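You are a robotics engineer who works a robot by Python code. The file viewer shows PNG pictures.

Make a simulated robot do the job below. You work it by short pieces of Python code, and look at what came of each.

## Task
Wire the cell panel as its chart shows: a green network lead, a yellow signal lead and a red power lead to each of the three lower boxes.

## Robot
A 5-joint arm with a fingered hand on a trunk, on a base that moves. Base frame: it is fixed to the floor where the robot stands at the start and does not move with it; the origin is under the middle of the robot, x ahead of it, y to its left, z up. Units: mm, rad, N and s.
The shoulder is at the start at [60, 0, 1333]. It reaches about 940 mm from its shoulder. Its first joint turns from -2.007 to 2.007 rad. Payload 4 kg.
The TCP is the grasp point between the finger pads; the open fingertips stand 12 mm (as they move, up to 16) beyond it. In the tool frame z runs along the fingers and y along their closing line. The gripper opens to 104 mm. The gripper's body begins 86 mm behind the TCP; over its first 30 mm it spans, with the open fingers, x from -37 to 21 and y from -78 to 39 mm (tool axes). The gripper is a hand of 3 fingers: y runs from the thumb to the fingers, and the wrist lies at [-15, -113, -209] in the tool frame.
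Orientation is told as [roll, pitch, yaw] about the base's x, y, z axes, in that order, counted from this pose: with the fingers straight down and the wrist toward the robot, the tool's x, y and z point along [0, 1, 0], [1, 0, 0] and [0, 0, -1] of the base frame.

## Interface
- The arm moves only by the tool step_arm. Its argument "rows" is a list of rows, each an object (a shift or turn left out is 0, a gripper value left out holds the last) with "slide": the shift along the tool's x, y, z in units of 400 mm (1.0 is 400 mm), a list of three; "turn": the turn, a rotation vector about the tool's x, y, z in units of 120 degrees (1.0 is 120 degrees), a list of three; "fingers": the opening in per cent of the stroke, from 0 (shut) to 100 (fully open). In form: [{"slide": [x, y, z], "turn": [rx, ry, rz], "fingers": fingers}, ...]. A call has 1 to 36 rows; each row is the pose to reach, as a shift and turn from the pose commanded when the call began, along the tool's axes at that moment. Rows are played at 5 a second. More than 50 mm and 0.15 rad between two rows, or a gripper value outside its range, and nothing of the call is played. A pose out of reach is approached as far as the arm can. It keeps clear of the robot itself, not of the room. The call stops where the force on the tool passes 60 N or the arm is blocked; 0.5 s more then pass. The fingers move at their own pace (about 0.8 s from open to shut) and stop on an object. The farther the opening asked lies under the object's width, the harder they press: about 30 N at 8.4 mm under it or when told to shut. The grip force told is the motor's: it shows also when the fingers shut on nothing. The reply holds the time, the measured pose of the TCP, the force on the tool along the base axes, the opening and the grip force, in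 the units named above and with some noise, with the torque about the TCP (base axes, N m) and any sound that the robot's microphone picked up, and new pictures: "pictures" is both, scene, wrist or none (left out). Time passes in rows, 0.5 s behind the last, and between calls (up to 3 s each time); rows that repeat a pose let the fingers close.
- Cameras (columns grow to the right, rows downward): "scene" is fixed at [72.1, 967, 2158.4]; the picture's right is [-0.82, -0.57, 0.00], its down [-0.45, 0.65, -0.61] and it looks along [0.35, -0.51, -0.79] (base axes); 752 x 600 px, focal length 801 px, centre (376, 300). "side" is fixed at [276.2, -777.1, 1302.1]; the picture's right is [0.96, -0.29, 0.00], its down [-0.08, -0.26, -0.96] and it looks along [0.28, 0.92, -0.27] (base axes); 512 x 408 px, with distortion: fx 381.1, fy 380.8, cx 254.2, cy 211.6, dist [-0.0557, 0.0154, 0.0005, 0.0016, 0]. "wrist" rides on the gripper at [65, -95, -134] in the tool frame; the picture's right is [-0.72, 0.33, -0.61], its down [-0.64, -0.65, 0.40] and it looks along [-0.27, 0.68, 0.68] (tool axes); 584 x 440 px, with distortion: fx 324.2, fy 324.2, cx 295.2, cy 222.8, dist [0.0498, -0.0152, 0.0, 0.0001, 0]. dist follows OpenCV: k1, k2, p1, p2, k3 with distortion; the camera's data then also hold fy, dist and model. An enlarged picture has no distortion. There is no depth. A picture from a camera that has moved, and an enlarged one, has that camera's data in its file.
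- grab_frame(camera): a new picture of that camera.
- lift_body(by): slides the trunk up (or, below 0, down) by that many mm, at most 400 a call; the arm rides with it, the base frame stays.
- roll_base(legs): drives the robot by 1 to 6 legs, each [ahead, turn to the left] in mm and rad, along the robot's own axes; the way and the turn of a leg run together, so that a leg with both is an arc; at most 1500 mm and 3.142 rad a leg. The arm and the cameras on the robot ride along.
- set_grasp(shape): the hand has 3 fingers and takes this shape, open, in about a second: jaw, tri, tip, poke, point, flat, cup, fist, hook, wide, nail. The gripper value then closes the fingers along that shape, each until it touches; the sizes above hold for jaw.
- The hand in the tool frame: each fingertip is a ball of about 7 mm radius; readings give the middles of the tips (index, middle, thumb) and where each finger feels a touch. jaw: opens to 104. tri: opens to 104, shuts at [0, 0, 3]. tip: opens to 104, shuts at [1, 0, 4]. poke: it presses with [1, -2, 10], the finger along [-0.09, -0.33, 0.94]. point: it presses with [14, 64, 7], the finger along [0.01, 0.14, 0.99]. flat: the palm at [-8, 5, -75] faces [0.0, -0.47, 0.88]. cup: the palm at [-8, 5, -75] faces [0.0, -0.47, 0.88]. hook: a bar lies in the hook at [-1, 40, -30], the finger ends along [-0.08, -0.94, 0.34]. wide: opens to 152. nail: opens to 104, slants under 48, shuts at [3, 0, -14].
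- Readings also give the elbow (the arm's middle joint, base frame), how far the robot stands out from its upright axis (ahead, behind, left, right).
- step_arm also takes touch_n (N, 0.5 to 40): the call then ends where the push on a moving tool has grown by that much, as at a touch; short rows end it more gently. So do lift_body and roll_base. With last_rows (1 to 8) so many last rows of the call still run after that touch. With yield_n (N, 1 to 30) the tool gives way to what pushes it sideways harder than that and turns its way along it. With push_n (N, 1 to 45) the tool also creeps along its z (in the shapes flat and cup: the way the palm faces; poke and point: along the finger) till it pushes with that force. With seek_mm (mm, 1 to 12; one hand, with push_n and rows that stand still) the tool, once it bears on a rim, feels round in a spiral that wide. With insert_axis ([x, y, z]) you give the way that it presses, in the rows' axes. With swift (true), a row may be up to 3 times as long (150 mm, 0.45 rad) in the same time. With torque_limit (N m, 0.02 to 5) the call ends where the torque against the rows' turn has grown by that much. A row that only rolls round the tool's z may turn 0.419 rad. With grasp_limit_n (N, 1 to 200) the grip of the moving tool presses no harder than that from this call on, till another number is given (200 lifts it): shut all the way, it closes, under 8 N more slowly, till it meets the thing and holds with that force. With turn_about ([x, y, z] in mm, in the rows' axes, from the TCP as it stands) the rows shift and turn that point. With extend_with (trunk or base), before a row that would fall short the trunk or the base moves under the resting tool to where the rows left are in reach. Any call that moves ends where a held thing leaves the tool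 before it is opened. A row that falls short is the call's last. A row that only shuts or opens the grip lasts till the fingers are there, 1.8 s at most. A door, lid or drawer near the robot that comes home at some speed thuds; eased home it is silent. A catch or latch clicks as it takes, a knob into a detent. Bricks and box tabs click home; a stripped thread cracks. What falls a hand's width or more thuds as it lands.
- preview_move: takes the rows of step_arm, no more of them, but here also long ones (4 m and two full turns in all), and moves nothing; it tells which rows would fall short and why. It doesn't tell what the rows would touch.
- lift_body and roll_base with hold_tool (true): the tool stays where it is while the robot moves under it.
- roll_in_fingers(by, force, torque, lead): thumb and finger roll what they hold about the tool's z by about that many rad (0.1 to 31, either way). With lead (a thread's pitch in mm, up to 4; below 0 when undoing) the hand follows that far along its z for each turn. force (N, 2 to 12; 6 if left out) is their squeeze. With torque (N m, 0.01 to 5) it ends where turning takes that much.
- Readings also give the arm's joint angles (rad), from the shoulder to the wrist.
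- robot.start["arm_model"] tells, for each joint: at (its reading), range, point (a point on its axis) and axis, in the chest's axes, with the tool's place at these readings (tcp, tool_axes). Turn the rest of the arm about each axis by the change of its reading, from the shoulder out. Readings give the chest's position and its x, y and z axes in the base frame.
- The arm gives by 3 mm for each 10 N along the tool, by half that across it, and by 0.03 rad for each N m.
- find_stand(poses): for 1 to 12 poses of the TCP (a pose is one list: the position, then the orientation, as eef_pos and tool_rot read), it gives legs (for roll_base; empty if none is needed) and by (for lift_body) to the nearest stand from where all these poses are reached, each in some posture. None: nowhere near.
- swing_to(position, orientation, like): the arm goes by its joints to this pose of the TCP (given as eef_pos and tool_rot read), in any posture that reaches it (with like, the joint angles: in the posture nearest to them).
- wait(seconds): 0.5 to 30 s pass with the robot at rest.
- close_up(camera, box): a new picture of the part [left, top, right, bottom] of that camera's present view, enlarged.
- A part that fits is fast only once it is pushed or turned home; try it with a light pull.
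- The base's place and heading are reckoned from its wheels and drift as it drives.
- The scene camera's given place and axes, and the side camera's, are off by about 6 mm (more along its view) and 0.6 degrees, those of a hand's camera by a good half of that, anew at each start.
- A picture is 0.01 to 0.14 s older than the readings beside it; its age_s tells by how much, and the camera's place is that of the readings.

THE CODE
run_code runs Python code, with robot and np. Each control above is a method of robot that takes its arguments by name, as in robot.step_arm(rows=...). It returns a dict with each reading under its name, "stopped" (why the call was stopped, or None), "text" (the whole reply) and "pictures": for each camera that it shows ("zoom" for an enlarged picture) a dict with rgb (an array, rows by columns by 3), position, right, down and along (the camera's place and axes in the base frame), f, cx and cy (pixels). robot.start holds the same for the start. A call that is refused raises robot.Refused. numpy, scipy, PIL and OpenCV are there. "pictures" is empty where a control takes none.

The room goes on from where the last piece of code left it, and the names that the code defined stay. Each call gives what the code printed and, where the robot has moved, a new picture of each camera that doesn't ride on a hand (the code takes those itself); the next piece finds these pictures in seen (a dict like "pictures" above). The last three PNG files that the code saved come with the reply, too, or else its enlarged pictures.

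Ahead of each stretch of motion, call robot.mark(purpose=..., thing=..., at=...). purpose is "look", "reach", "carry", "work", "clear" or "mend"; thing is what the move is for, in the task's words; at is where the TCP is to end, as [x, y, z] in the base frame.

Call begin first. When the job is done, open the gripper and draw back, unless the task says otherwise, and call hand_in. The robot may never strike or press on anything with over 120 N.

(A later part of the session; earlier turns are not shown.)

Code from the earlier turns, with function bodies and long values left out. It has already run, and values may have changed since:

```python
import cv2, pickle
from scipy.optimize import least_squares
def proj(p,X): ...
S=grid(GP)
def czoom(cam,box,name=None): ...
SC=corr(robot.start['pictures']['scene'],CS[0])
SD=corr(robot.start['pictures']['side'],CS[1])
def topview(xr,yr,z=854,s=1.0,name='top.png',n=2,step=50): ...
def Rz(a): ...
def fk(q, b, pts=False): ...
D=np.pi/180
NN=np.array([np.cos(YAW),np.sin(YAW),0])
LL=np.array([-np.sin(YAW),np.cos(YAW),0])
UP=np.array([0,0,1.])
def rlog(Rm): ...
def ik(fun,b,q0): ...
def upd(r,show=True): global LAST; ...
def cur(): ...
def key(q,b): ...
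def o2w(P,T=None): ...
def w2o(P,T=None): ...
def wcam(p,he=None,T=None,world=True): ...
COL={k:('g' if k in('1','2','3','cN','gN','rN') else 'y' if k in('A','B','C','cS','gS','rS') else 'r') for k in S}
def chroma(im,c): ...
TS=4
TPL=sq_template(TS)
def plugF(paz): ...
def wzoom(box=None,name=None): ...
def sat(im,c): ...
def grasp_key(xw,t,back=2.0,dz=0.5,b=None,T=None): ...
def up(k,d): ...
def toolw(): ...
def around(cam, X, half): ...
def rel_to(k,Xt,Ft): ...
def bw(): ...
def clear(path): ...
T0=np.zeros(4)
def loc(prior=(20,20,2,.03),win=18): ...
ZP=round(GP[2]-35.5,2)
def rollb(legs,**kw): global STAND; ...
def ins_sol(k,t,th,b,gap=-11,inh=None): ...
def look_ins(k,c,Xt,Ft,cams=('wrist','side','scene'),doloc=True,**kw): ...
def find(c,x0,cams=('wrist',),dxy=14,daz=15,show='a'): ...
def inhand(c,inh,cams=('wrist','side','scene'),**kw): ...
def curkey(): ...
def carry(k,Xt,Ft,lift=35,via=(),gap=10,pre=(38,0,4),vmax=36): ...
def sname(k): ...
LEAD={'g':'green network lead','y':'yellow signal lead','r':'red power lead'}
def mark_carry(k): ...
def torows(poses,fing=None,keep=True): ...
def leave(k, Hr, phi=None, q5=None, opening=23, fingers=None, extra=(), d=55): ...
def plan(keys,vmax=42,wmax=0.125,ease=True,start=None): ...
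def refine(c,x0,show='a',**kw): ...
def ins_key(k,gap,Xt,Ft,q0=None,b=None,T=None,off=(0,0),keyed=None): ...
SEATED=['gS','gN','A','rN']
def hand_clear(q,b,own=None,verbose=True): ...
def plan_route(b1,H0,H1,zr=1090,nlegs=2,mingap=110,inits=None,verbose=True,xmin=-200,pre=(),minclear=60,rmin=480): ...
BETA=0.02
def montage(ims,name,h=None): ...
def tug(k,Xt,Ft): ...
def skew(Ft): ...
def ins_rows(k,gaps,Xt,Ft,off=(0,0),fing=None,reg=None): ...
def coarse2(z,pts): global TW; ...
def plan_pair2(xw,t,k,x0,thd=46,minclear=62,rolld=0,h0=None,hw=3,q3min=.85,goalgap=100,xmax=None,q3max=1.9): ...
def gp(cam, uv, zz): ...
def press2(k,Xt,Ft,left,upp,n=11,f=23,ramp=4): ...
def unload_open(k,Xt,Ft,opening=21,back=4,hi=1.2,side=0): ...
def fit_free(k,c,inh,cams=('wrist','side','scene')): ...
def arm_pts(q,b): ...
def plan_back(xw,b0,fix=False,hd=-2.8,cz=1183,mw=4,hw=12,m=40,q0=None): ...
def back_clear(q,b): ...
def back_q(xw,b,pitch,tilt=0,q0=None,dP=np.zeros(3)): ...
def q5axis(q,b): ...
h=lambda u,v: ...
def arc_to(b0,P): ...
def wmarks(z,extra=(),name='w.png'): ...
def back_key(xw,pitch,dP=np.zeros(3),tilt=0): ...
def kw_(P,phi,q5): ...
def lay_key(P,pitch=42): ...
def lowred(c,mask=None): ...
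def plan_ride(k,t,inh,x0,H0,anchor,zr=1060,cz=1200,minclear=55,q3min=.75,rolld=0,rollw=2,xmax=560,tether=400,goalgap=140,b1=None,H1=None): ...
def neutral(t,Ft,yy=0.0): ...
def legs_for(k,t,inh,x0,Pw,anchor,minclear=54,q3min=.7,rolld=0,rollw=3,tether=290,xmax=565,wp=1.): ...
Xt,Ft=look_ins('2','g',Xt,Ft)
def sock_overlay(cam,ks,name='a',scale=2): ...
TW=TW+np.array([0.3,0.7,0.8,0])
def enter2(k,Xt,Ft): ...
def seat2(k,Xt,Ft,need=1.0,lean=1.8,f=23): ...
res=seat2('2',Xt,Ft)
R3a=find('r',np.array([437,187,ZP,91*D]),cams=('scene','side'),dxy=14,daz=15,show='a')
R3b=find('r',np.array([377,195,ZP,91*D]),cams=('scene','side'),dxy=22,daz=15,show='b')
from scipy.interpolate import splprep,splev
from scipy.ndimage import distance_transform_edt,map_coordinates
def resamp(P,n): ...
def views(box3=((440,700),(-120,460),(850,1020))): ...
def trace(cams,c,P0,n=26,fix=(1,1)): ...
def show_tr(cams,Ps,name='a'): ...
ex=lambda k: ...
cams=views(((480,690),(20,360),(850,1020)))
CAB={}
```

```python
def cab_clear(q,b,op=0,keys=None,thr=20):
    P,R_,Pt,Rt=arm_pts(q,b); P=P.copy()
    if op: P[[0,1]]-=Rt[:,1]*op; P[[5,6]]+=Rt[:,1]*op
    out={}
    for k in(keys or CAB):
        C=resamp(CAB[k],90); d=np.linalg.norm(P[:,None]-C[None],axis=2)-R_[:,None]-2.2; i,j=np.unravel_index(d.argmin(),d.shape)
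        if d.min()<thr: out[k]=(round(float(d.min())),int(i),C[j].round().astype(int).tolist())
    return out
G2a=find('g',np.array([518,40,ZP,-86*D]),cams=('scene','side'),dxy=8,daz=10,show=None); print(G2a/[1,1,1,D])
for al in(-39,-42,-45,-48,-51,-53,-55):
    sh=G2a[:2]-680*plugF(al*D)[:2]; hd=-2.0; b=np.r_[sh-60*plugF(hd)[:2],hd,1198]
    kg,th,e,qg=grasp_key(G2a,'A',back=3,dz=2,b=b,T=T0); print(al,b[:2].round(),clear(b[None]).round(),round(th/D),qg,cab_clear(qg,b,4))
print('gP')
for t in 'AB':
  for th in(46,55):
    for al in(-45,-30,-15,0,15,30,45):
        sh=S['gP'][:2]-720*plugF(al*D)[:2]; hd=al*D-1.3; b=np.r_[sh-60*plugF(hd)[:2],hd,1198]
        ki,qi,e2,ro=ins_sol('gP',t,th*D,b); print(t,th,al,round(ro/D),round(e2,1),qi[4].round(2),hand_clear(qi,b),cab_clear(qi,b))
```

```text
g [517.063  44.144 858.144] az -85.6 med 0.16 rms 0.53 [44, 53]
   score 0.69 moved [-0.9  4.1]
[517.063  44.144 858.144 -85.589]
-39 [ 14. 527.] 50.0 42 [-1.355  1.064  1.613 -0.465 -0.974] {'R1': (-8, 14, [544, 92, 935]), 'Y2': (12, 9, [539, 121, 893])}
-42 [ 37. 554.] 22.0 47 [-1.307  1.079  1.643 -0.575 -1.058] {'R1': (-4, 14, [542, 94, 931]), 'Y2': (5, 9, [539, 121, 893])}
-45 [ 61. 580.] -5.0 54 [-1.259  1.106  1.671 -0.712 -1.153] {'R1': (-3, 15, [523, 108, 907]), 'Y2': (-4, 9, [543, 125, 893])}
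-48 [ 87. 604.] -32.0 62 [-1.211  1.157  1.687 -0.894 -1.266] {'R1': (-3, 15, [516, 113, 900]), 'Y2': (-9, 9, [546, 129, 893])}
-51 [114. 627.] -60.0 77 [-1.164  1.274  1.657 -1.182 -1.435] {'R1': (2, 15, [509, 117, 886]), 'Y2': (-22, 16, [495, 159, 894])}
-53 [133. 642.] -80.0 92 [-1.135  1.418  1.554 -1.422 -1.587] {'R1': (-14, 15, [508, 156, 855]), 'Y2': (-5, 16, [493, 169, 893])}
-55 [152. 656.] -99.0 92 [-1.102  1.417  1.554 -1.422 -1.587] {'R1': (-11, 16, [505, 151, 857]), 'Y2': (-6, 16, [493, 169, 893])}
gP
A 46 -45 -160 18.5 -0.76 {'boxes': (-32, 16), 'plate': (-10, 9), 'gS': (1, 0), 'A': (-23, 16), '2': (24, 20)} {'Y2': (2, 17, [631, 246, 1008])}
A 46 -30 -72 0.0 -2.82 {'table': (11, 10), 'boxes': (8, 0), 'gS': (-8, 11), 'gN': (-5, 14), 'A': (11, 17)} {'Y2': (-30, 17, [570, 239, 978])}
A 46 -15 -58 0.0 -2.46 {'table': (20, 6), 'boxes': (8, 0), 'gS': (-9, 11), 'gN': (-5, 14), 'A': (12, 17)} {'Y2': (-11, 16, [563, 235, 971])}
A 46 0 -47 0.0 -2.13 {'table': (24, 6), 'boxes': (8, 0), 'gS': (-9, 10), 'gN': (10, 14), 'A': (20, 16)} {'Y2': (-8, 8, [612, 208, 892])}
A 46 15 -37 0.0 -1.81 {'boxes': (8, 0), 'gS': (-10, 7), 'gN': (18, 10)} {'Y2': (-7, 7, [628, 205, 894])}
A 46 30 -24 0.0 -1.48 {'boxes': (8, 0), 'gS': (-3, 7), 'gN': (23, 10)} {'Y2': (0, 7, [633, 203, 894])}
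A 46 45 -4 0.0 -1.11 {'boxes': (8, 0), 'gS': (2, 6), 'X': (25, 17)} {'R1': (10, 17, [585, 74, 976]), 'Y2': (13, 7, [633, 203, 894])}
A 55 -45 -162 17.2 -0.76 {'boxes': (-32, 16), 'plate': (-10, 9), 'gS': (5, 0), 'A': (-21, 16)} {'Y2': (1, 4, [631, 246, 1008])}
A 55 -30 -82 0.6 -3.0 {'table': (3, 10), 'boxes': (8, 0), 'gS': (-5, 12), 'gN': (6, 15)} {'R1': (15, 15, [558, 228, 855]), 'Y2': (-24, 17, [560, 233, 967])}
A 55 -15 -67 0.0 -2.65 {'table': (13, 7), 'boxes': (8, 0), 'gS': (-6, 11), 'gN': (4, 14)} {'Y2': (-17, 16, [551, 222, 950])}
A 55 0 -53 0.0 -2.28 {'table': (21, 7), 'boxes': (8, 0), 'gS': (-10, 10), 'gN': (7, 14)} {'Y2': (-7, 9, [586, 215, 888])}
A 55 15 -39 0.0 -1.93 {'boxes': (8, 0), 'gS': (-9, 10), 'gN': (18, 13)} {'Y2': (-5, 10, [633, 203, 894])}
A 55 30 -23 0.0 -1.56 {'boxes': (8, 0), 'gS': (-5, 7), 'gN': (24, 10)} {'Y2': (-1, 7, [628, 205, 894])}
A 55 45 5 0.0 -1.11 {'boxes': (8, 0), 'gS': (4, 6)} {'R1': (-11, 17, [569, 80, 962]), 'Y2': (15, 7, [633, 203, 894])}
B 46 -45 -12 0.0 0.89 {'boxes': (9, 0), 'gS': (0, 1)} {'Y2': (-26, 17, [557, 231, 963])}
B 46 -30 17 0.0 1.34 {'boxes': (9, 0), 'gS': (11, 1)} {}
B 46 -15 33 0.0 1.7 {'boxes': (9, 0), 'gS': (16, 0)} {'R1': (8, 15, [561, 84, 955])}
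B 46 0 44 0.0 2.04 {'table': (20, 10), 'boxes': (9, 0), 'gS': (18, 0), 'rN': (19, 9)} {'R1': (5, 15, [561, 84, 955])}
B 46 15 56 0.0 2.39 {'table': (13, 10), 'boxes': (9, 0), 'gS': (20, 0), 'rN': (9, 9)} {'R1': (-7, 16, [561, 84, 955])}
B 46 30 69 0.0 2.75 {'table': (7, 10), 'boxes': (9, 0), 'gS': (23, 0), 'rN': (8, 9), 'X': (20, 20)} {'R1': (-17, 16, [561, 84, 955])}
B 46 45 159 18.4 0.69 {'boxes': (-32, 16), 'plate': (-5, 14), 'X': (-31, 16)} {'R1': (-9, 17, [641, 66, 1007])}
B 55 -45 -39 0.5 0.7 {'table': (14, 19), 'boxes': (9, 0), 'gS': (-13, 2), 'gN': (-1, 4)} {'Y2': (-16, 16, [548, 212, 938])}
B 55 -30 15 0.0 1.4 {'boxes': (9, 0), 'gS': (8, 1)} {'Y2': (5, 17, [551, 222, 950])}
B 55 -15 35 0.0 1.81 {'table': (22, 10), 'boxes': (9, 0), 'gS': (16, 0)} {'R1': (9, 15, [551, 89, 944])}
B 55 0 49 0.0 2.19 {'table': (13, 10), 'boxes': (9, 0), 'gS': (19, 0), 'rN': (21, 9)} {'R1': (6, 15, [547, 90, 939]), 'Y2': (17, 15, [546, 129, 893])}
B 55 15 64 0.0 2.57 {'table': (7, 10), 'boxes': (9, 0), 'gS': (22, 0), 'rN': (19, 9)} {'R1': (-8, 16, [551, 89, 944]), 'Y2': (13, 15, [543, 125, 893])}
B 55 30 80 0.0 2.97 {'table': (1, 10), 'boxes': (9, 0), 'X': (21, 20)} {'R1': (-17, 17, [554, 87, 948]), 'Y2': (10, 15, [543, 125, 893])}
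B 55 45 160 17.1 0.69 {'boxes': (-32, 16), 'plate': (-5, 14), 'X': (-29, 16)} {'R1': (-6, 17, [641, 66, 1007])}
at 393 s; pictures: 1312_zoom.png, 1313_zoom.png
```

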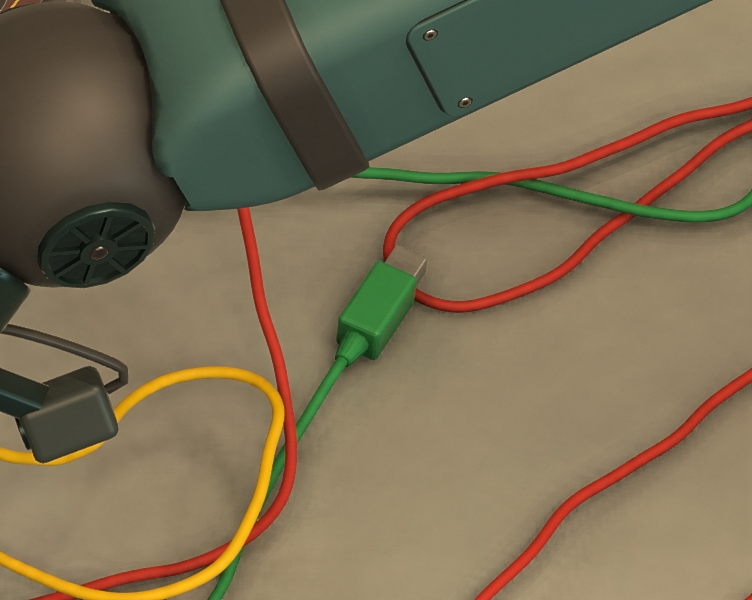

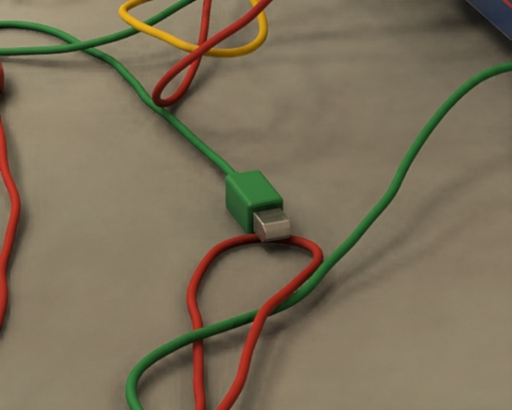

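```python
G2a[2]=ZP
b1,leg,qg=plan_pair2(G2a,'A','1',[-40,625,-2.0,850,1.2],thd=47,minclear=56,hw=.5,q3min=.8,goalgap=150)
print(cab_clear(qg,b1,4))
H0=toolw()[0]; H1=np.r_[G2a[:2]+[-60,0],1000]
legs,Hr,p=plan_route(b1,H0,H1,zr=1080,nlegs=1,minclear=45,xmin=-260,inits=[[-880,-1.2]],mingap=150)
legs2,Hr2,p2=plan_route(b1,H0,H1,zr=1080,nlegs=2,minclear=45,xmin=-260,inits=[[-500,-1.0,-380,-.2]],mingap=150)
```

```text
b1 [  -1.782  588.012   -2.358 1198.8  ] leg [850.423   1.667] th 47.1 roll -0.1 qg [-1.664  1.217  1.302 -0.372 -1.06 ] qi [-1.557  1.211  0.8    0.136 -1.061] 
b2 [  33.321 -166.479   -0.691 1198.8  ] clear 56.0 xmin -151.0 hand [[517.0, 44.0], [577.0, 124.0], [600.0, 221.0], [582.0, 320.0], [525.0, 402.0]] 0.0 {'table': (0, 0)} {'boxes': (8, 0), '2': (4, 1)}
{'R1': (-4, 15, [530, 103, 914]), 'Y2': (5, 9, [539, 121, 893])}
legs [[-897.664, -1.599]] cost 5.0 end err [0.361 0.007 0.024] clear 57.0 xmin -157.0 gap 150.0 
hand [[514.0, 252.0], [518.0, 158.0], [454.0, 89.0]]
legs [[-568.139, -1.002], [-331.618, -0.62]] cost 4.6 end err [ 0.002 -0.006  0.001] clear 57.0 xmin -159.0 gap 150.0 
hand [[512.0, 259.0], [526.0, 202.0], [511.0, 146.0], [485.0, 108.0], [449.0, 80.0]]
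at 393 s; pictures: none, as the robot has not moved
```

```python
kk=key(qg,b1)
r=leave('2',np.array([505,255,1085.]),phi=kk[3],q5=kk[4],opening=22)
assert not r['stopped']
robot.mark(purpose='reach',thing='green network lead of the gripper driver, free plug',at=[float(v) for v in w2o(G2a[:3])])
r=rollb([[-900,-1.60]]); print(toolw()[0])
loc(prior=(25,25,2,.03),win=20); print(bw(),toolw()[0])
z=wzoom(); wmarks(z,[G2a,R3a,R3b])
```

```text
t 395.7 stop None P [515.8, 279.8, 1084.4] rot [-0.824, -0.004, 1.754] F [-0.4, -0.2, 0.3] M [0.0, 0.02, 0.0] w 22.6 gf 0.0
    ["joints allow a turn about the tool's z of: [0.0, 0.0]", 'stops so far: 3']
t 400.9 stop None P [473.1, 149.4, 1084.0] rot [-0.824, -0.002, 0.157] F [0.2, 0.4, 0.4] M [0.01, 0.02, -0.03] w 22.6 gf 0.1
    ['stops so far: 3', 'cut short: leg 1']
planned [  -1.179  589.597   -2.335 1198.9  ] got [  -6.783  616.487   -2.332 1198.   ] err [-5.604 26.89   0.003 -0.9  ]
[ 451.587  127.778 1084.324]
locate: shift [  4.162 -15.04   -0.625  -0.01 ] sockets [['B', 'C', 'Y', 'Z', 'gP', 'rS'], ['B', 'C', 'Y', 'Z'], ['Z'], ['Z']] rms 0.23 T [-30.287   5.243  -0.302  -0.09 ]
[   1.045  605.05    -2.342 1198.   ] [ 454.307  111.6   1083.698]
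at 401 s; pictures: scene, side, w.png
```

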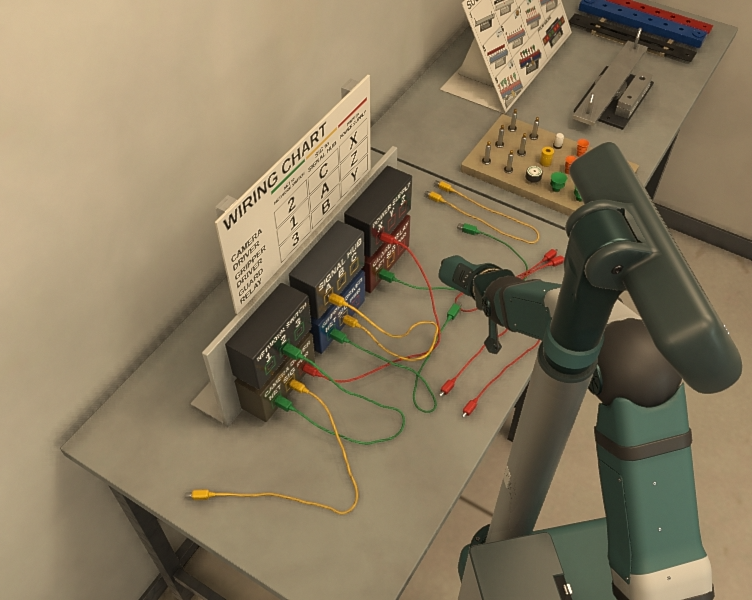

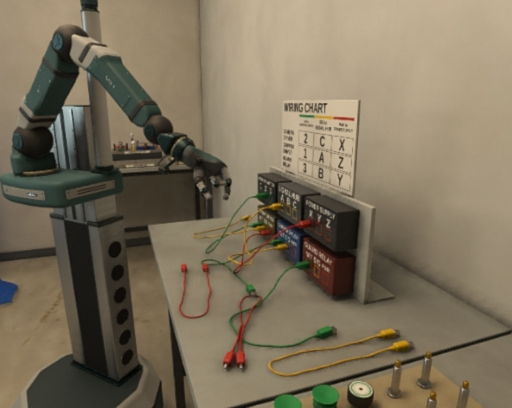

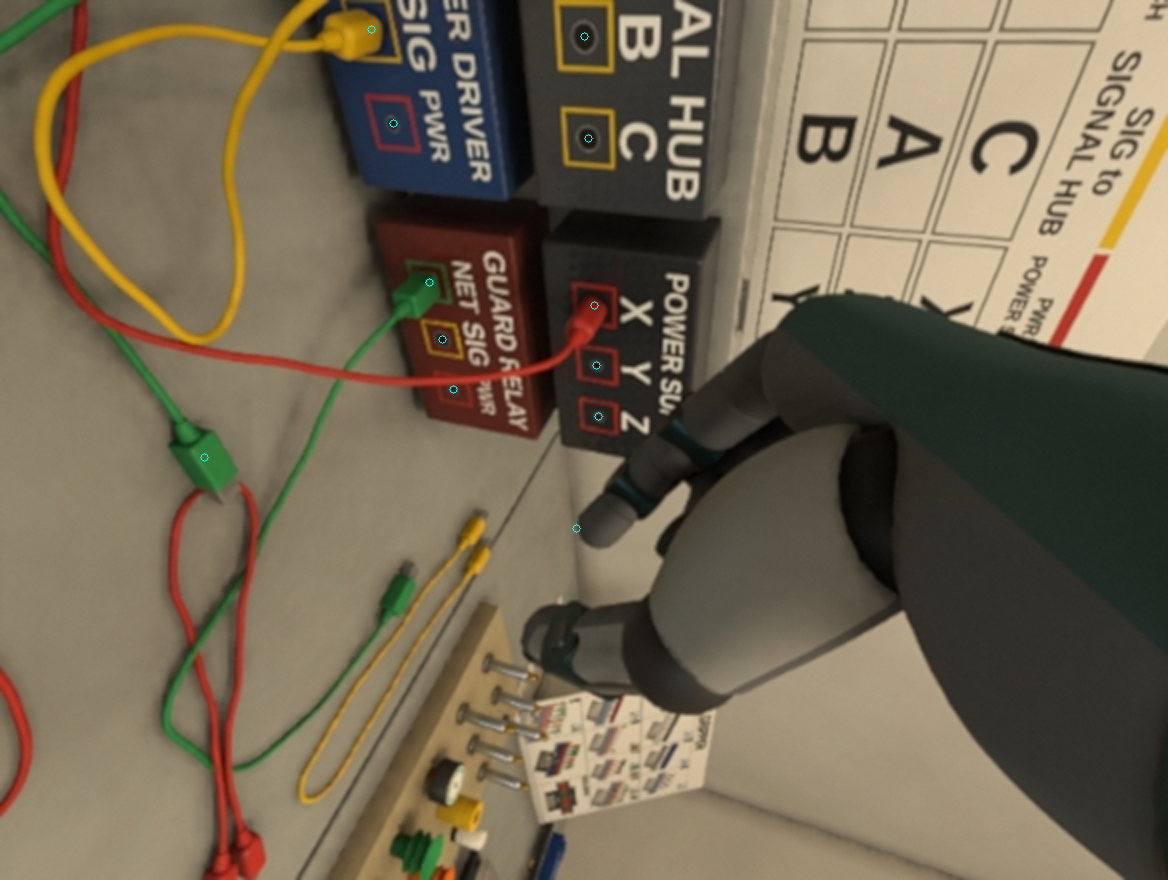

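```python
ga=find('g',G2a,cams=('wrist','scene','side'),dxy=6,daz=5,show='a'); ga2=refine('g',ga,show=None); print(ga/[1,1,1,D],ga2/[1,1,1,D])
for dl in(-1.5,0,1.5):
    kg,th,e,qg=grasp_key(ga+[0,0,0,dl*D],'A',back=2.5,dz=2); print(dl,round(th/D,1),qg,cab_clear(qg,bw(),4))
kg,th,e,qg=grasp_key(ga+[0,0,0,0*D],'A',back=2.5,dz=2)
for d in[(0,0,45),(-25,0,40),(-40,-15,35),(-20,-30,35),(0,-35,35),(-45,10,30)]:
    out=[]
    for t in(1,.66,.33):
        P=o2w(kg[:3])+np.array(d)*t; q,_=ik(lambda p,r:np.r_[p-P,100*rlog(r@Rz(TW[3]).dot(fk(qg,cur()[3])[1]).T)*.1],bw(),qg)
        c=cab_clear(q,bw(),4,thr=60); out.append({k:v[:2] for k,v in c.items()})
    print(d,out)
```

```text
g [516.73   43.535 858.612] az -86.4 med 0.16 rms 0.25 [62, 44, 55]
   score 0.8 moved [-0.3 -0.6]
wrist fit: d [-0.2 -0. ] az -86.0 sd [0.06 0.13] n 62
[516.73   43.535 858.612 -86.442] [516.54   43.518 858.612 -85.997]
-1.5 44.7 [-1.627  1.227  1.244 -0.296 -1.025] {'R1': (-5, 14, [544, 92, 935]), 'Y2': (11, 9, [539, 121, 893])}
0 47.6 [-1.629  1.23   1.266 -0.357 -1.069] {'R1': (-4, 14, [542, 94, 931]), 'Y2': (6, 9, [539, 121, 893])}
1.5 50.9 [-1.63   1.236  1.288 -0.424 -1.116] {'R1': (-3, 15, [526, 106, 911]), 'Y2': (1, 9, [543, 125, 893])}
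(0, 0, 45) [{'R1': (-5, 8), 'Y2': (41, 8)}, {'R1': (-4, 13), 'Y2': (28, 8)}, {'R1': (-4, 14), 'Y2': (18, 8)}]
(-25, 0, 40) [{'R1': (4, 8), 'Y2': (32, 8)}, {'R1': (-8, 8), 'Y2': (21, 8)}, {'R1': (-4, 14), 'Y2': (14, 8)}]
(-40, -15, 35) [{'R1': (19, 8), 'Y2': (37, 8)}, {'R1': (4, 9), 'Y2': (25, 8)}, {'R1': (-5, 14), 'Y2': (14, 9)}]
(-20, -30, 35) [{'R1': (4, 9), 'Y2': (44, 9)}, {'R1': (-8, 9), 'Y2': (30, 9)}, {'R1': (-9, 14), 'Y2': (17, 9)}]
(0, -35, 35) [{'R1': (-5, 9), 'Y2': (50, 15)}, {'R1': (-8, 9), 'Y2': (35, 15)}, {'R1': (-9, 14), 'Y2': (20, 9)}]
(-45, 10, 30) [{'R1': (13, 8), 'Y2': (20, 8)}, {'R1': (-4, 8), 'Y2': (11, 8)}, {'R1': (-1, 8), 'Y2': (8, 8)}]
at 401 s; pictures: a.png
```

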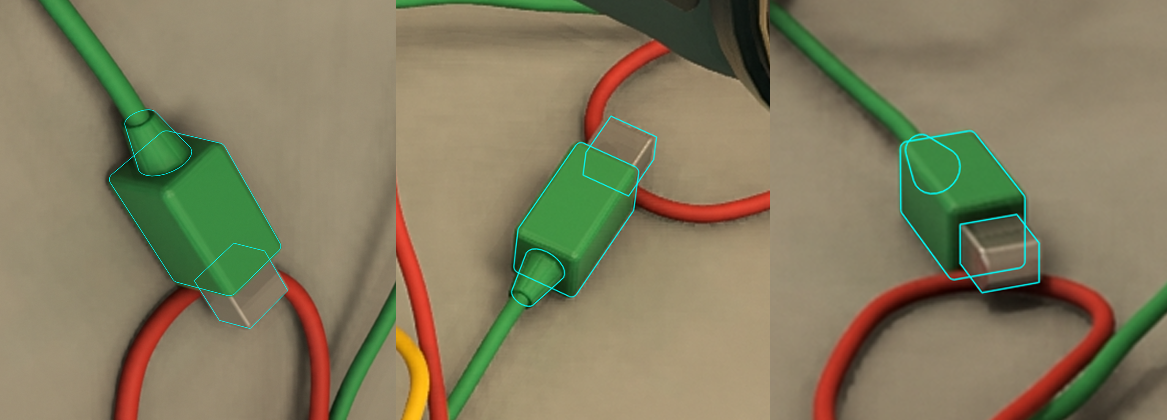

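```python
def wv(v): return Rz(-TW[3])@np.array(v,float)
kpre=up(kg,wv([-42,0,38]))
poses,qs=plan([up(kpre,wv([-14,18,80])),kpre],40,.12)
r=upd(robot.step_arm(rows=torows(poses,23,keep=False)))
ga=refine('g',ga2); print(ga/[1,1,1,D])
```

```text
t 402.7 stop None P [496.0, 90.3, 900.5] rot [-0.834, 0.002, 0.113] F [0.0, 0.0, -0.4] M [0.01, 0.02, -0.02] w 22.6 gf 0.1
    ["joints allow a turn about the tool's z of: [0.0, 0.0]", 'stops so far: 3']
wrist fit: d [-2.2  3.1] az -85.4 sd [0.13 0.16] n 61
[514.325  46.575 858.612 -85.373]
at 403 s; pictures: scene, side, a.png
```

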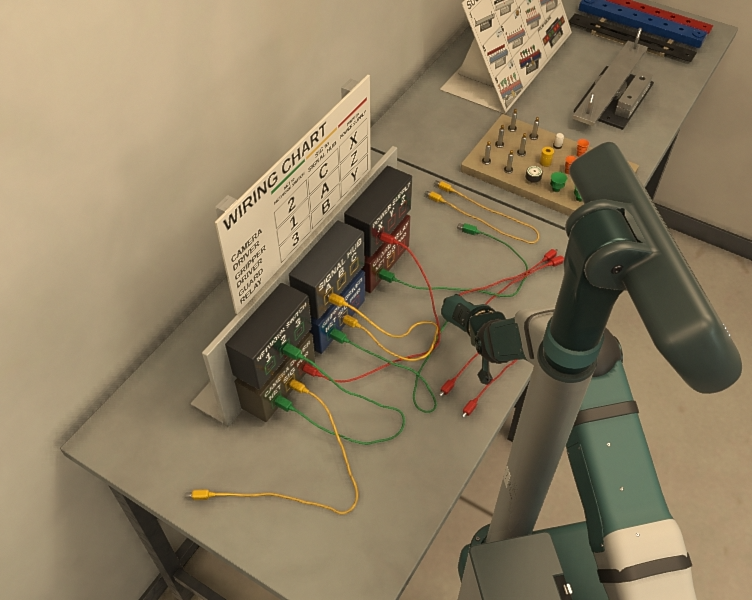

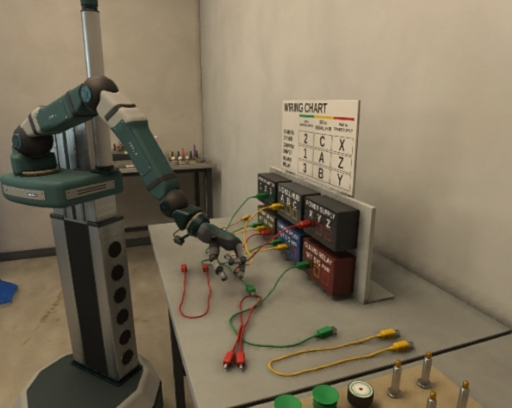

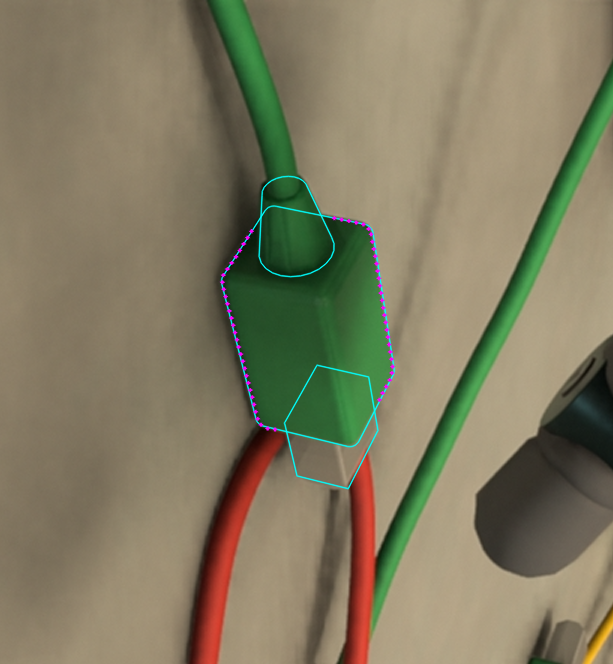

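```python
ga=np.array([515.5,45.0,859.0,-85.8*D])
kg,th,e,qg=grasp_key(ga+[0.5,0,0,0],'A',back=3.5,dz=1.6); print(th/D)
poses,qs=plan([up(kg,wv([-14,0,26])),up(kg,wv([-1.5,0,14])),kg],18,.11)
r=upd(robot.step_arm(rows=torows(poses,23))); print((cur()[0]-kg[:3]).round(1))
if np.linalg.norm(r['force'])<10 and not r['stopped']:
    r=upd(robot.step_arm(rows=[{'fingers':0.}])); print(r['fingertips'])
    Pw,Rw=toolw(); inh=(Rw.T@(ga[:3]-Pw),Rw.T@Rz(ga[3]))
    Xt,Ft=inhand('g',inh,cams=('wrist','side'))
c=around('side',toolw()[0]+[0,40,40],130); z=wzoom(); montage([c['rgb'],z['rgb']],'b',h=600)
```

```text
48.770803992200435
t 404.4 stop None P [538.6, 92.4, 864.3] rot [-0.847, -0.001, 0.159] F [0.3, -0.4, 0.4] M [0.01, -0.03, 0.0] w 22.6 gf 0.1
    ["joints allow a turn about the tool's z of: [0.0, 0.0]", 'stops so far: 3']
[-1.  -2.1  0.7]
t 405.3 stop None P [539.0, 92.4, 864.1] rot [-0.847, -0.001, 0.159] F [-0.2, 0.0, 1.0] M [0.01, 0.02, -0.01] w 10.6 gf 30.1
    ['mean force: [0.26, -0.2, 0.12]', 'touch: [[1.1, 6.7, 3.8], -, [0.0, -9.8, 3.9]]', "joints allow a turn about the tool's z of: [0.0, 0.0]", 'stops so far: 3']
[[0.9, 10.7, 3.7], [-8.5, -3.9, -49.0], [-0.1, -13.5, 3.2]]
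in hand [ 1.87 -0.97  7.33] d roll,yaw,pitch [-1.5  0.8 -0.7] sd [0.23 0.39 0.53] [1.1 0.5 0.4] shift [ 1.4 -1.1] n [(36, 0), (35, 20)] p_tool [-0.672  0.019  0.741] tip [-15.9  -0.5  26.9]
at 405 s; pictures: scene, side, a.png, b.png
```

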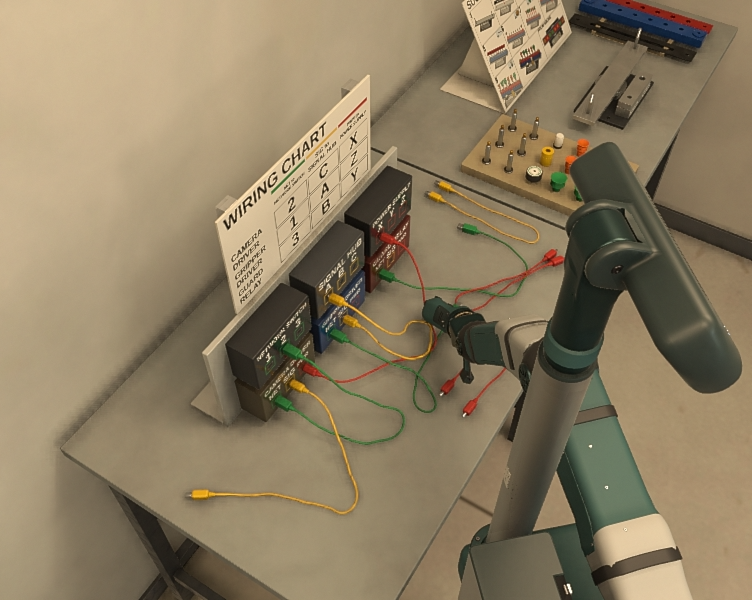

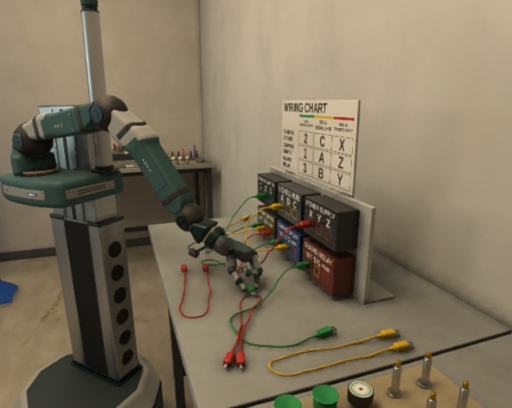

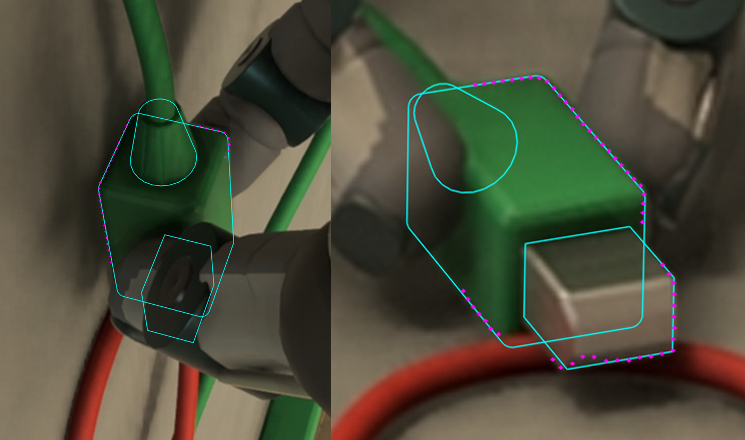

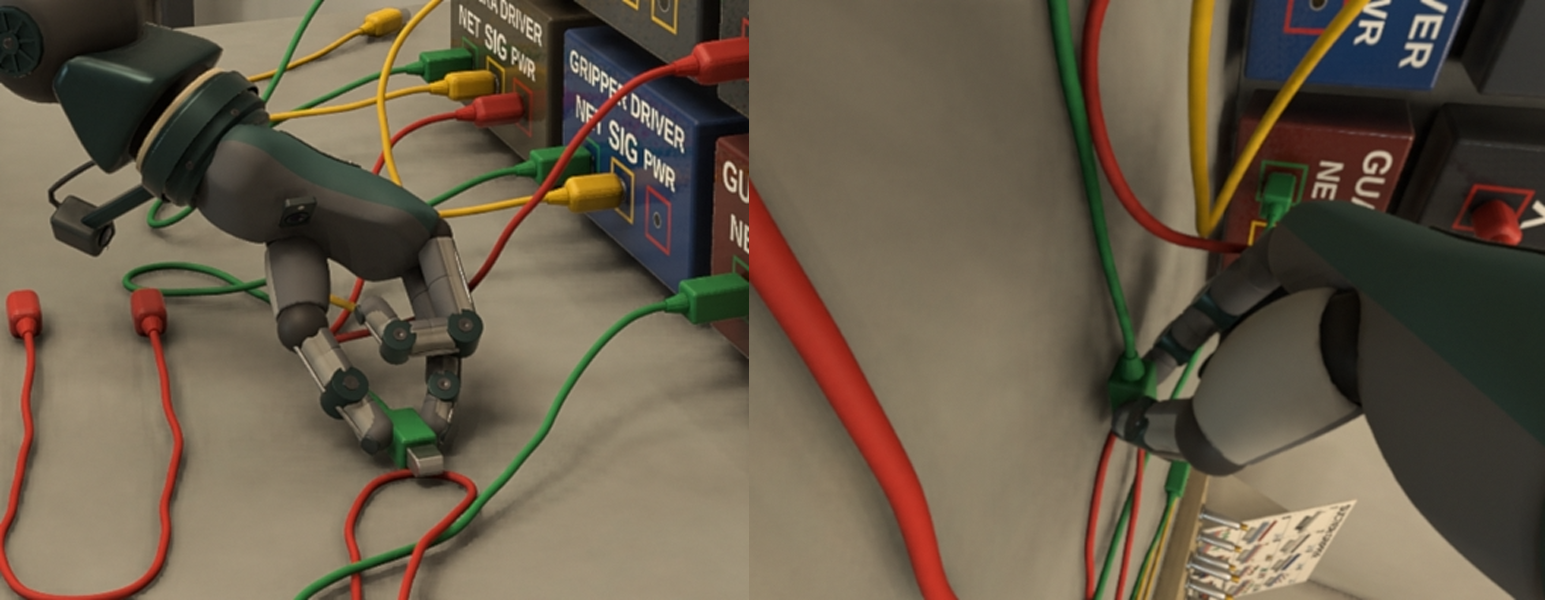

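```python
Fn=neutral('A',Ft,0.005); Pw=toolw()[0]
legs,Hr=plan_ride('1','A',(Xt,Fn),[470,120,860,1.66],Pw,S['gN']-45*NN,tether=330,xmax=555,cz=1198,q3min=.72,minclear=54,zr=1075)
k0=curkey()
keys=[up(k0,wv([-14,0,14])),up(k0,wv([-50,5,55])),np.r_[w2o(np.r_[Hr[:2]*.6+Pw[:2]*.4+[-25,0],1000]),k0[3:]],np.r_[w2o(Hr),k0[3:]]]
poses,qs=plan(keys,36,.11); print([cab_clear(q,bw()) for q in qs])
```

```text
legs [857.332   1.597] roll -0.01 qi [-1.601  1.252  0.72   0.166 -1.071] b2 [  21.889 -163.807   -0.745 1198.   ] clear 54.0 xmin -151.0 
hand [[500.0, 106.0], [540.0, 161.0], [555.0, 226.0], [544.0, 292.0], [507.0, 349.0]] {'boxes': (9, 0), '2': (5, 1)}
[{'R1': (-4, 14, [542, 94, 931]), 'Y2': (11, 8, [529, 116, 894])}, {'R1': (3, 8, [530, 103, 914])}, {}, {}, {}, {}, {}, {}, {}]
at 405 s; pictures: none, as the robot has not moved
```

```python
mark_carry('1')
r=upd(robot.step_arm(rows=torows(poses),grasp_limit_n=12))
assert not r['stopped'] and r['grip_width']>5
r=rollb([[850,1.60]]); print(toolw()[0])
z=wzoom(); wmarks(z,[R3a,R3b])
```

```text
t 407.7 stop None P [523.4, 148.4, 1079.7] rot [-0.85, -0.002, 0.209] F [0.3, -0.1, 0.2] M [-0.03, -0.01, -0.01] w 7.2 gf 12.4
    ['touch: [[0.3, 7.3, 4.6], -, [-1.0, -9.3, 2.4]]', "joints allow a turn about the tool's z of: [0.0, 0.0]", 'stops so far: 3']
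t 412.9 stop None P [487.9, 418.4, 1078.9] rot [-0.851, -0.002, 1.851] F [0.3, 0.3, 0.4] M [0.0, 0.01, 0.0] w 7.1 gf 11.9
    ['touch: [[-0.5, 6.7, 3.9], -, [-1.4, -8.4, 3.6]]', 'stops so far: 3', 'cut short: leg 1']
planned [  22.744 -156.844   -0.742 1198.   ] got [  29.459 -159.682   -0.7   1197.5  ] err [ 6.715 -2.838  0.042 -0.5  ]
[ 493.178  378.188 1078.598]
at 413 s; pictures: scene, side, w.png
```

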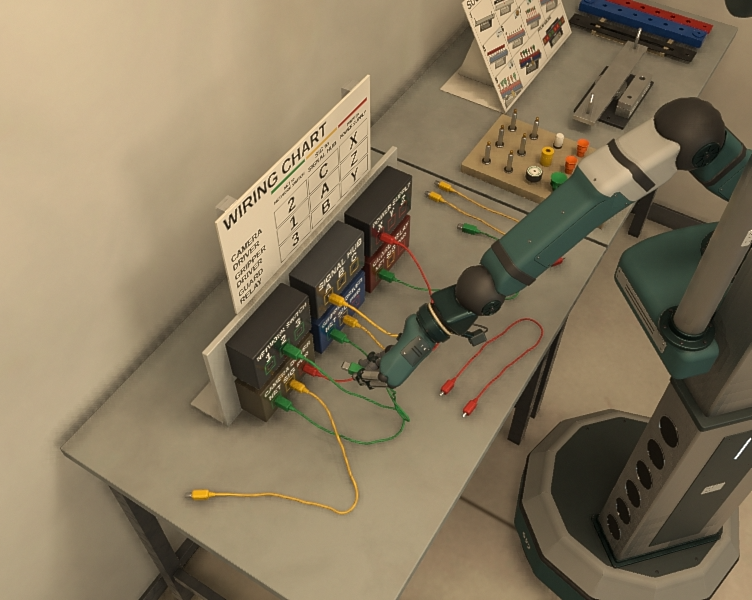

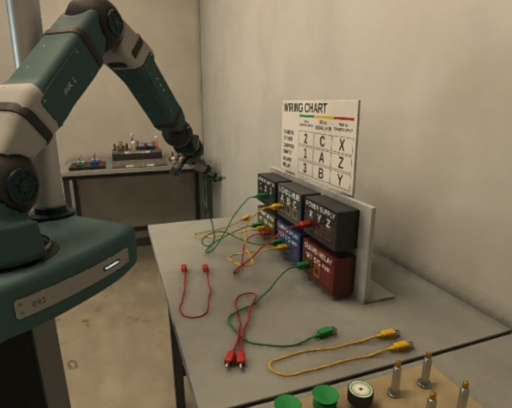

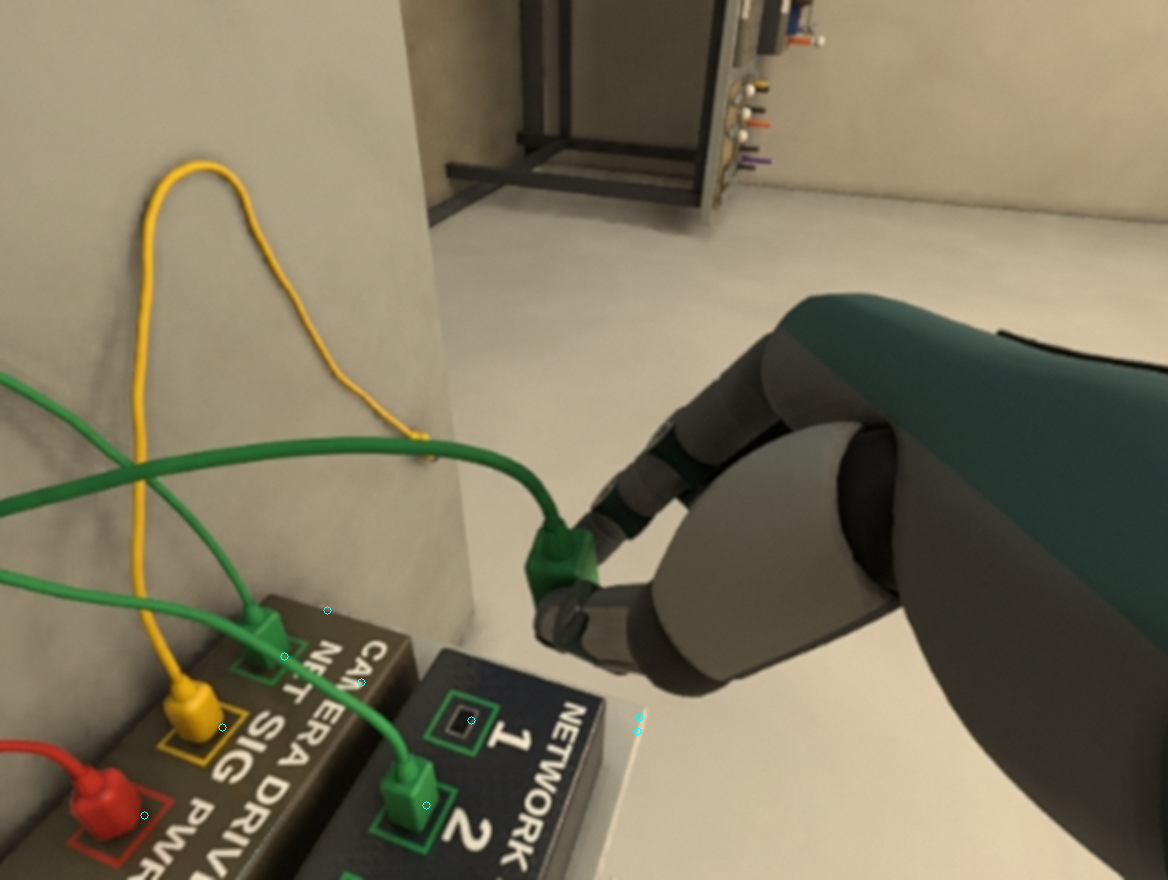

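```python
print(TS,TPL.shape); row=TPL[TPL.shape[0]//2]; xs=(np.arange(len(row))-(len(row)-1)/2)/TS; FR=float((abs(xs)*row).sum()/row.sum()); print('frame centre line',FR,row.sum()/TS/2)
from scipy.optimize import minimize
from scipy.ndimage import gaussian_filter
def frame_pts(k):
    t=np.linspace(-10,10,9); P=[];N=[]
    for n,tt in((LL,UP),(-LL,UP),(UP,LL),(-UP,LL)):
        P+=[S[k]+n*FR+tt*s for s in t]; N+=[n]*len(t)
    return np.array(P),np.array(N)
def loc2(prior=(8,8,2.5,.012),search=10,verbose=True,pics=None):
    global TW
    pics=pics or [wzoom([0,0,330,250]),wzoom([254,0,584,250]),wzoom([0,190,330,440]),wzoom([254,190,584,440])]
    Tp=TW.copy(); cw=wcam(pics[0])['position']; co=w2o(cw)
    def mk(x):
        yaw=Tp[3]+x[3]; return np.r_[cw+x[:3]-Rz(yaw)@co,yaw]
    items=[]
    for p in pics:
        c=wcam(p); ms={}
        for k in S:
            d=S[k]-c['position']
            if d@c['along']<30 or d@NN<.2*np.linalg.norm(d): continue
            uv=proj(c,S[k])[0]
            if not(-60<uv[0]<644 and -60<uv[1]<500): continue
            if COL[k] not in ms:
                m=chroma(p['rgb'],COL[k]).astype(np.float32); ms[COL[k]]=m
            items.append((p,k,ms[COL[k]])+frame_pts(k))
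    if not items: print('no frames'); return
    def resp(x,sg,off):
        T=mk(x); out=[]; cs={}
        for p,k,m,P,N in items:
            c=cs.setdefault(id(p),None) or wcam(p,T=T); cs[id(p)]=c
            uv=proj(c,np.r_[P,P+N*off,P-N*off]); mm=sg[id(m)]; v=map_coordinates(mm,[uv[:,1],uv[:,0]],order=1,mode='constant',cval=np.nan).reshape(3,-1)
            out.append(np.nan_to_num(v[0]-np.maximum(v[1],v[2])*.5-(v[1]+v[2])*.25))
        return out
    sm=lambda s:{id(m):gaussian_filter(m,s) for _,_,m,_,_ in items}
    s1=sm(2.5); pr=np.array(prior)
    sc=max(np.percentile(m,99.5) for _,_,m,_,_ in items)
    g=[(np.clip(np.concatenate(resp(np.array([a,b,0,0]),s1,3.5)),0,None).sum()/sc-.5*((a/pr[0])**2+(b/pr[1])**2),a,b) for a in np.arange(-search,search+.1,2) for b in np.arange(-search,search+.1,2)]
    _,a,b=max(g); x=np.array([a,b,0,0.]); u=np.array([1,1,1,.003])
    for s_,off in((s1,3.5),(sm(1.2),2.4)):
        x=minimize(lambda y:-np.clip(np.concatenate(resp(y*u,s_,off)),0,None).sum()/sc*3+.5*((y*u/pr)**2).sum(),x/u,method='Nelder-Mead',options=dict(xatol=.03,fatol=.01,initial_simplex=x/u+np.r_[np.zeros((1,4)),np.eye(4)])).x*u
    TW=mk(x); rs=resp(x,s_,off)
    if verbose: print('loc2 shift',x,{it[1]:round(float(np.clip(r_,0,None).sum()/sc),1) for it,r_ in zip(items,rs) if np.clip(r_,0,None).sum()/sc>1})
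    return TW
loc2(); print(bw(),clear(bw()[None]))
cw=wcam(wzoom([0,220,330,440])); sock_overlay(cw,['1','2','cN','cS','cP'],'b',scale=1.5)
Xt,Ft=inhand('g',(Xt,Ft),cams=('wrist','side','scene'))
for F_ in (Ft,neutral('A',Ft,0.005)):
    ki,qi,e,ro=ins_key('1',-11,Xt,F_); print(qi,round(e,2),round(ro/D,1),hand_clear(qi,bw()))
```

```text
4 (129, 129)
frame centre line 12.749999493637006 2.125
loc2 shift [ 7.529  9.368  0.801 -0.007] {'1': 11.5, '2': 7.4, 'cN': 4.5, 'cS': 10.9, 'cP': 11.0}
[  34.063 -147.902   -0.707 1197.5  ] 58.49477803722027
in hand [ 1.12 -1.21  8.1 ] d roll,yaw,pitch [-3.2  1.  -2.7] sd [0.21 0.35 0.48] [0.8 0.6 0.3] shift [ 0.6 -0.1 -0.5 -0.7] n [(34, 0), (32, 20), (23, 25)] p_tool [-0.705  0.038  0.708] tip [-17.5  -0.2  26.8]
[-1.56   1.138  0.957  0.014 -0.984] 0.37 -0.6 {'boxes': (10, 5), '2': (5, 1)}
[-1.562  1.156  0.891  0.12  -1.048] 0.28 -0.5 {'boxes': (10, 0), '2': (6, 1)}
at 413 s; pictures: b.png, a.png
```

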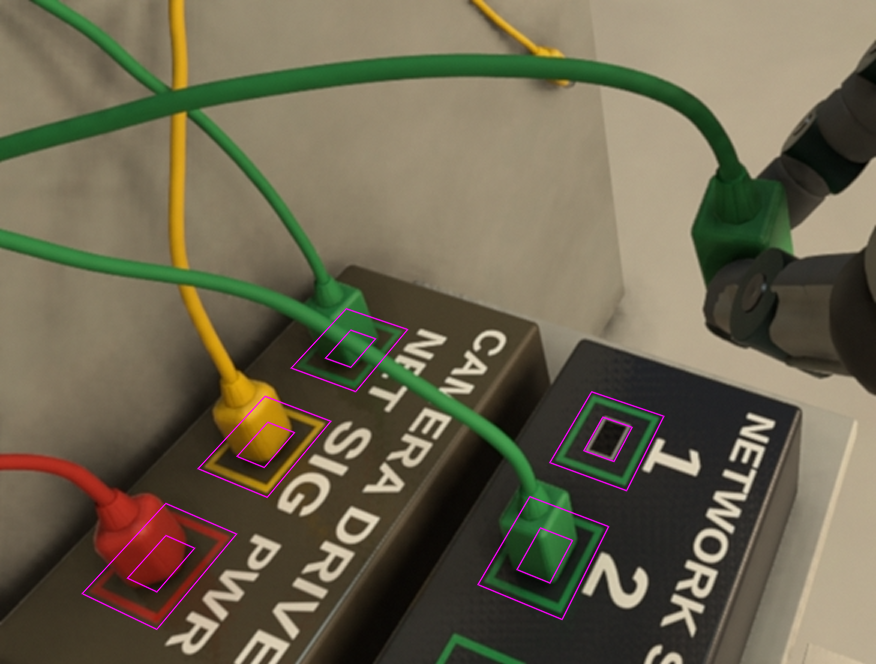

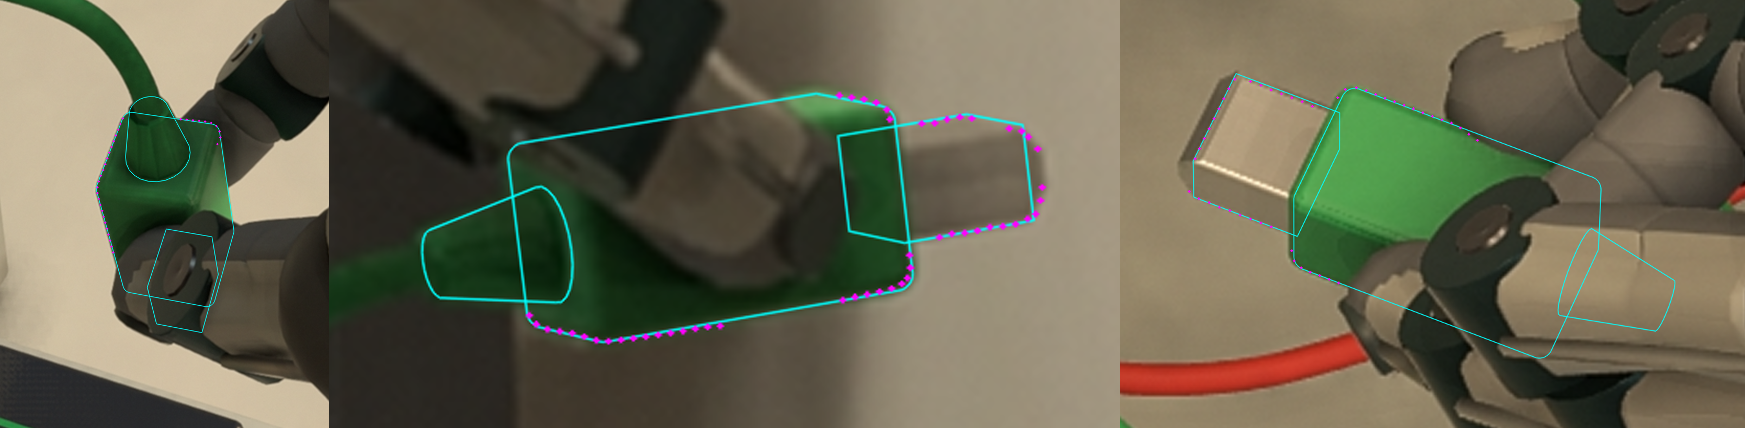

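```python
def look2(k,c,Xt,Ft,cams=('wrist','side','scene'),**kw):
    loc2(prior=(3,3,2,.004),search=4); v=look_ins(k,c,Xt,Ft,cams=cams,doloc=False,**kw); print('skew',skew(v[1]).round(1)); return v
r=carry('1',Xt,Ft,lift=0,gap=12,pre=(55,4,22))
Xt,Ft=look2('1','g',Xt,Ft)
```

```text
q [-1.579  1.077  1.076 -0.043 -0.971] e 0.11 0.37 roll -0.2
t 414.8 stop None P [603.3, 469.7, 1012.8] rot [-0.79, -0.078, 1.692] F [0.0, -0.5, -0.1] M [0.01, -0.01, 0.02] w 7.1 gf 12.4
    ['touch: [[-0.7, 6.9, 4.4], -, [-0.3, -8.7, 3.5]]', "joints allow a turn about the tool's z of: [0.0, 0.0]", 'stops so far: 3']
loc2 shift [ 1.093 -0.41   0.32   0.001] {'1': 5.7, '2': 6.7, 'cN': 6.1, 'cS': 14.1, 'cP': 6.8}
in hand [ 1.7  -1.33  8.91] d roll,yaw,pitch [-2.  -2.9  5.3] sd [0.23 0.38 0.5 ] [1.  0.9 0.5] shift [ 0.1 -0.3 -0.5 -0.5] n [(33, 0), (29, 13), (9, 22)] p_tool [-0.642 -0.021  0.767] tip [-15.2  -1.9  29.2]
tip vs 1: depth -11.6 left -1.4 up -3.3 | yaw -2.1 pitch up -4.9 roll -2.3
skew 6.0
at 415 s; pictures: scene, side, a.png
```

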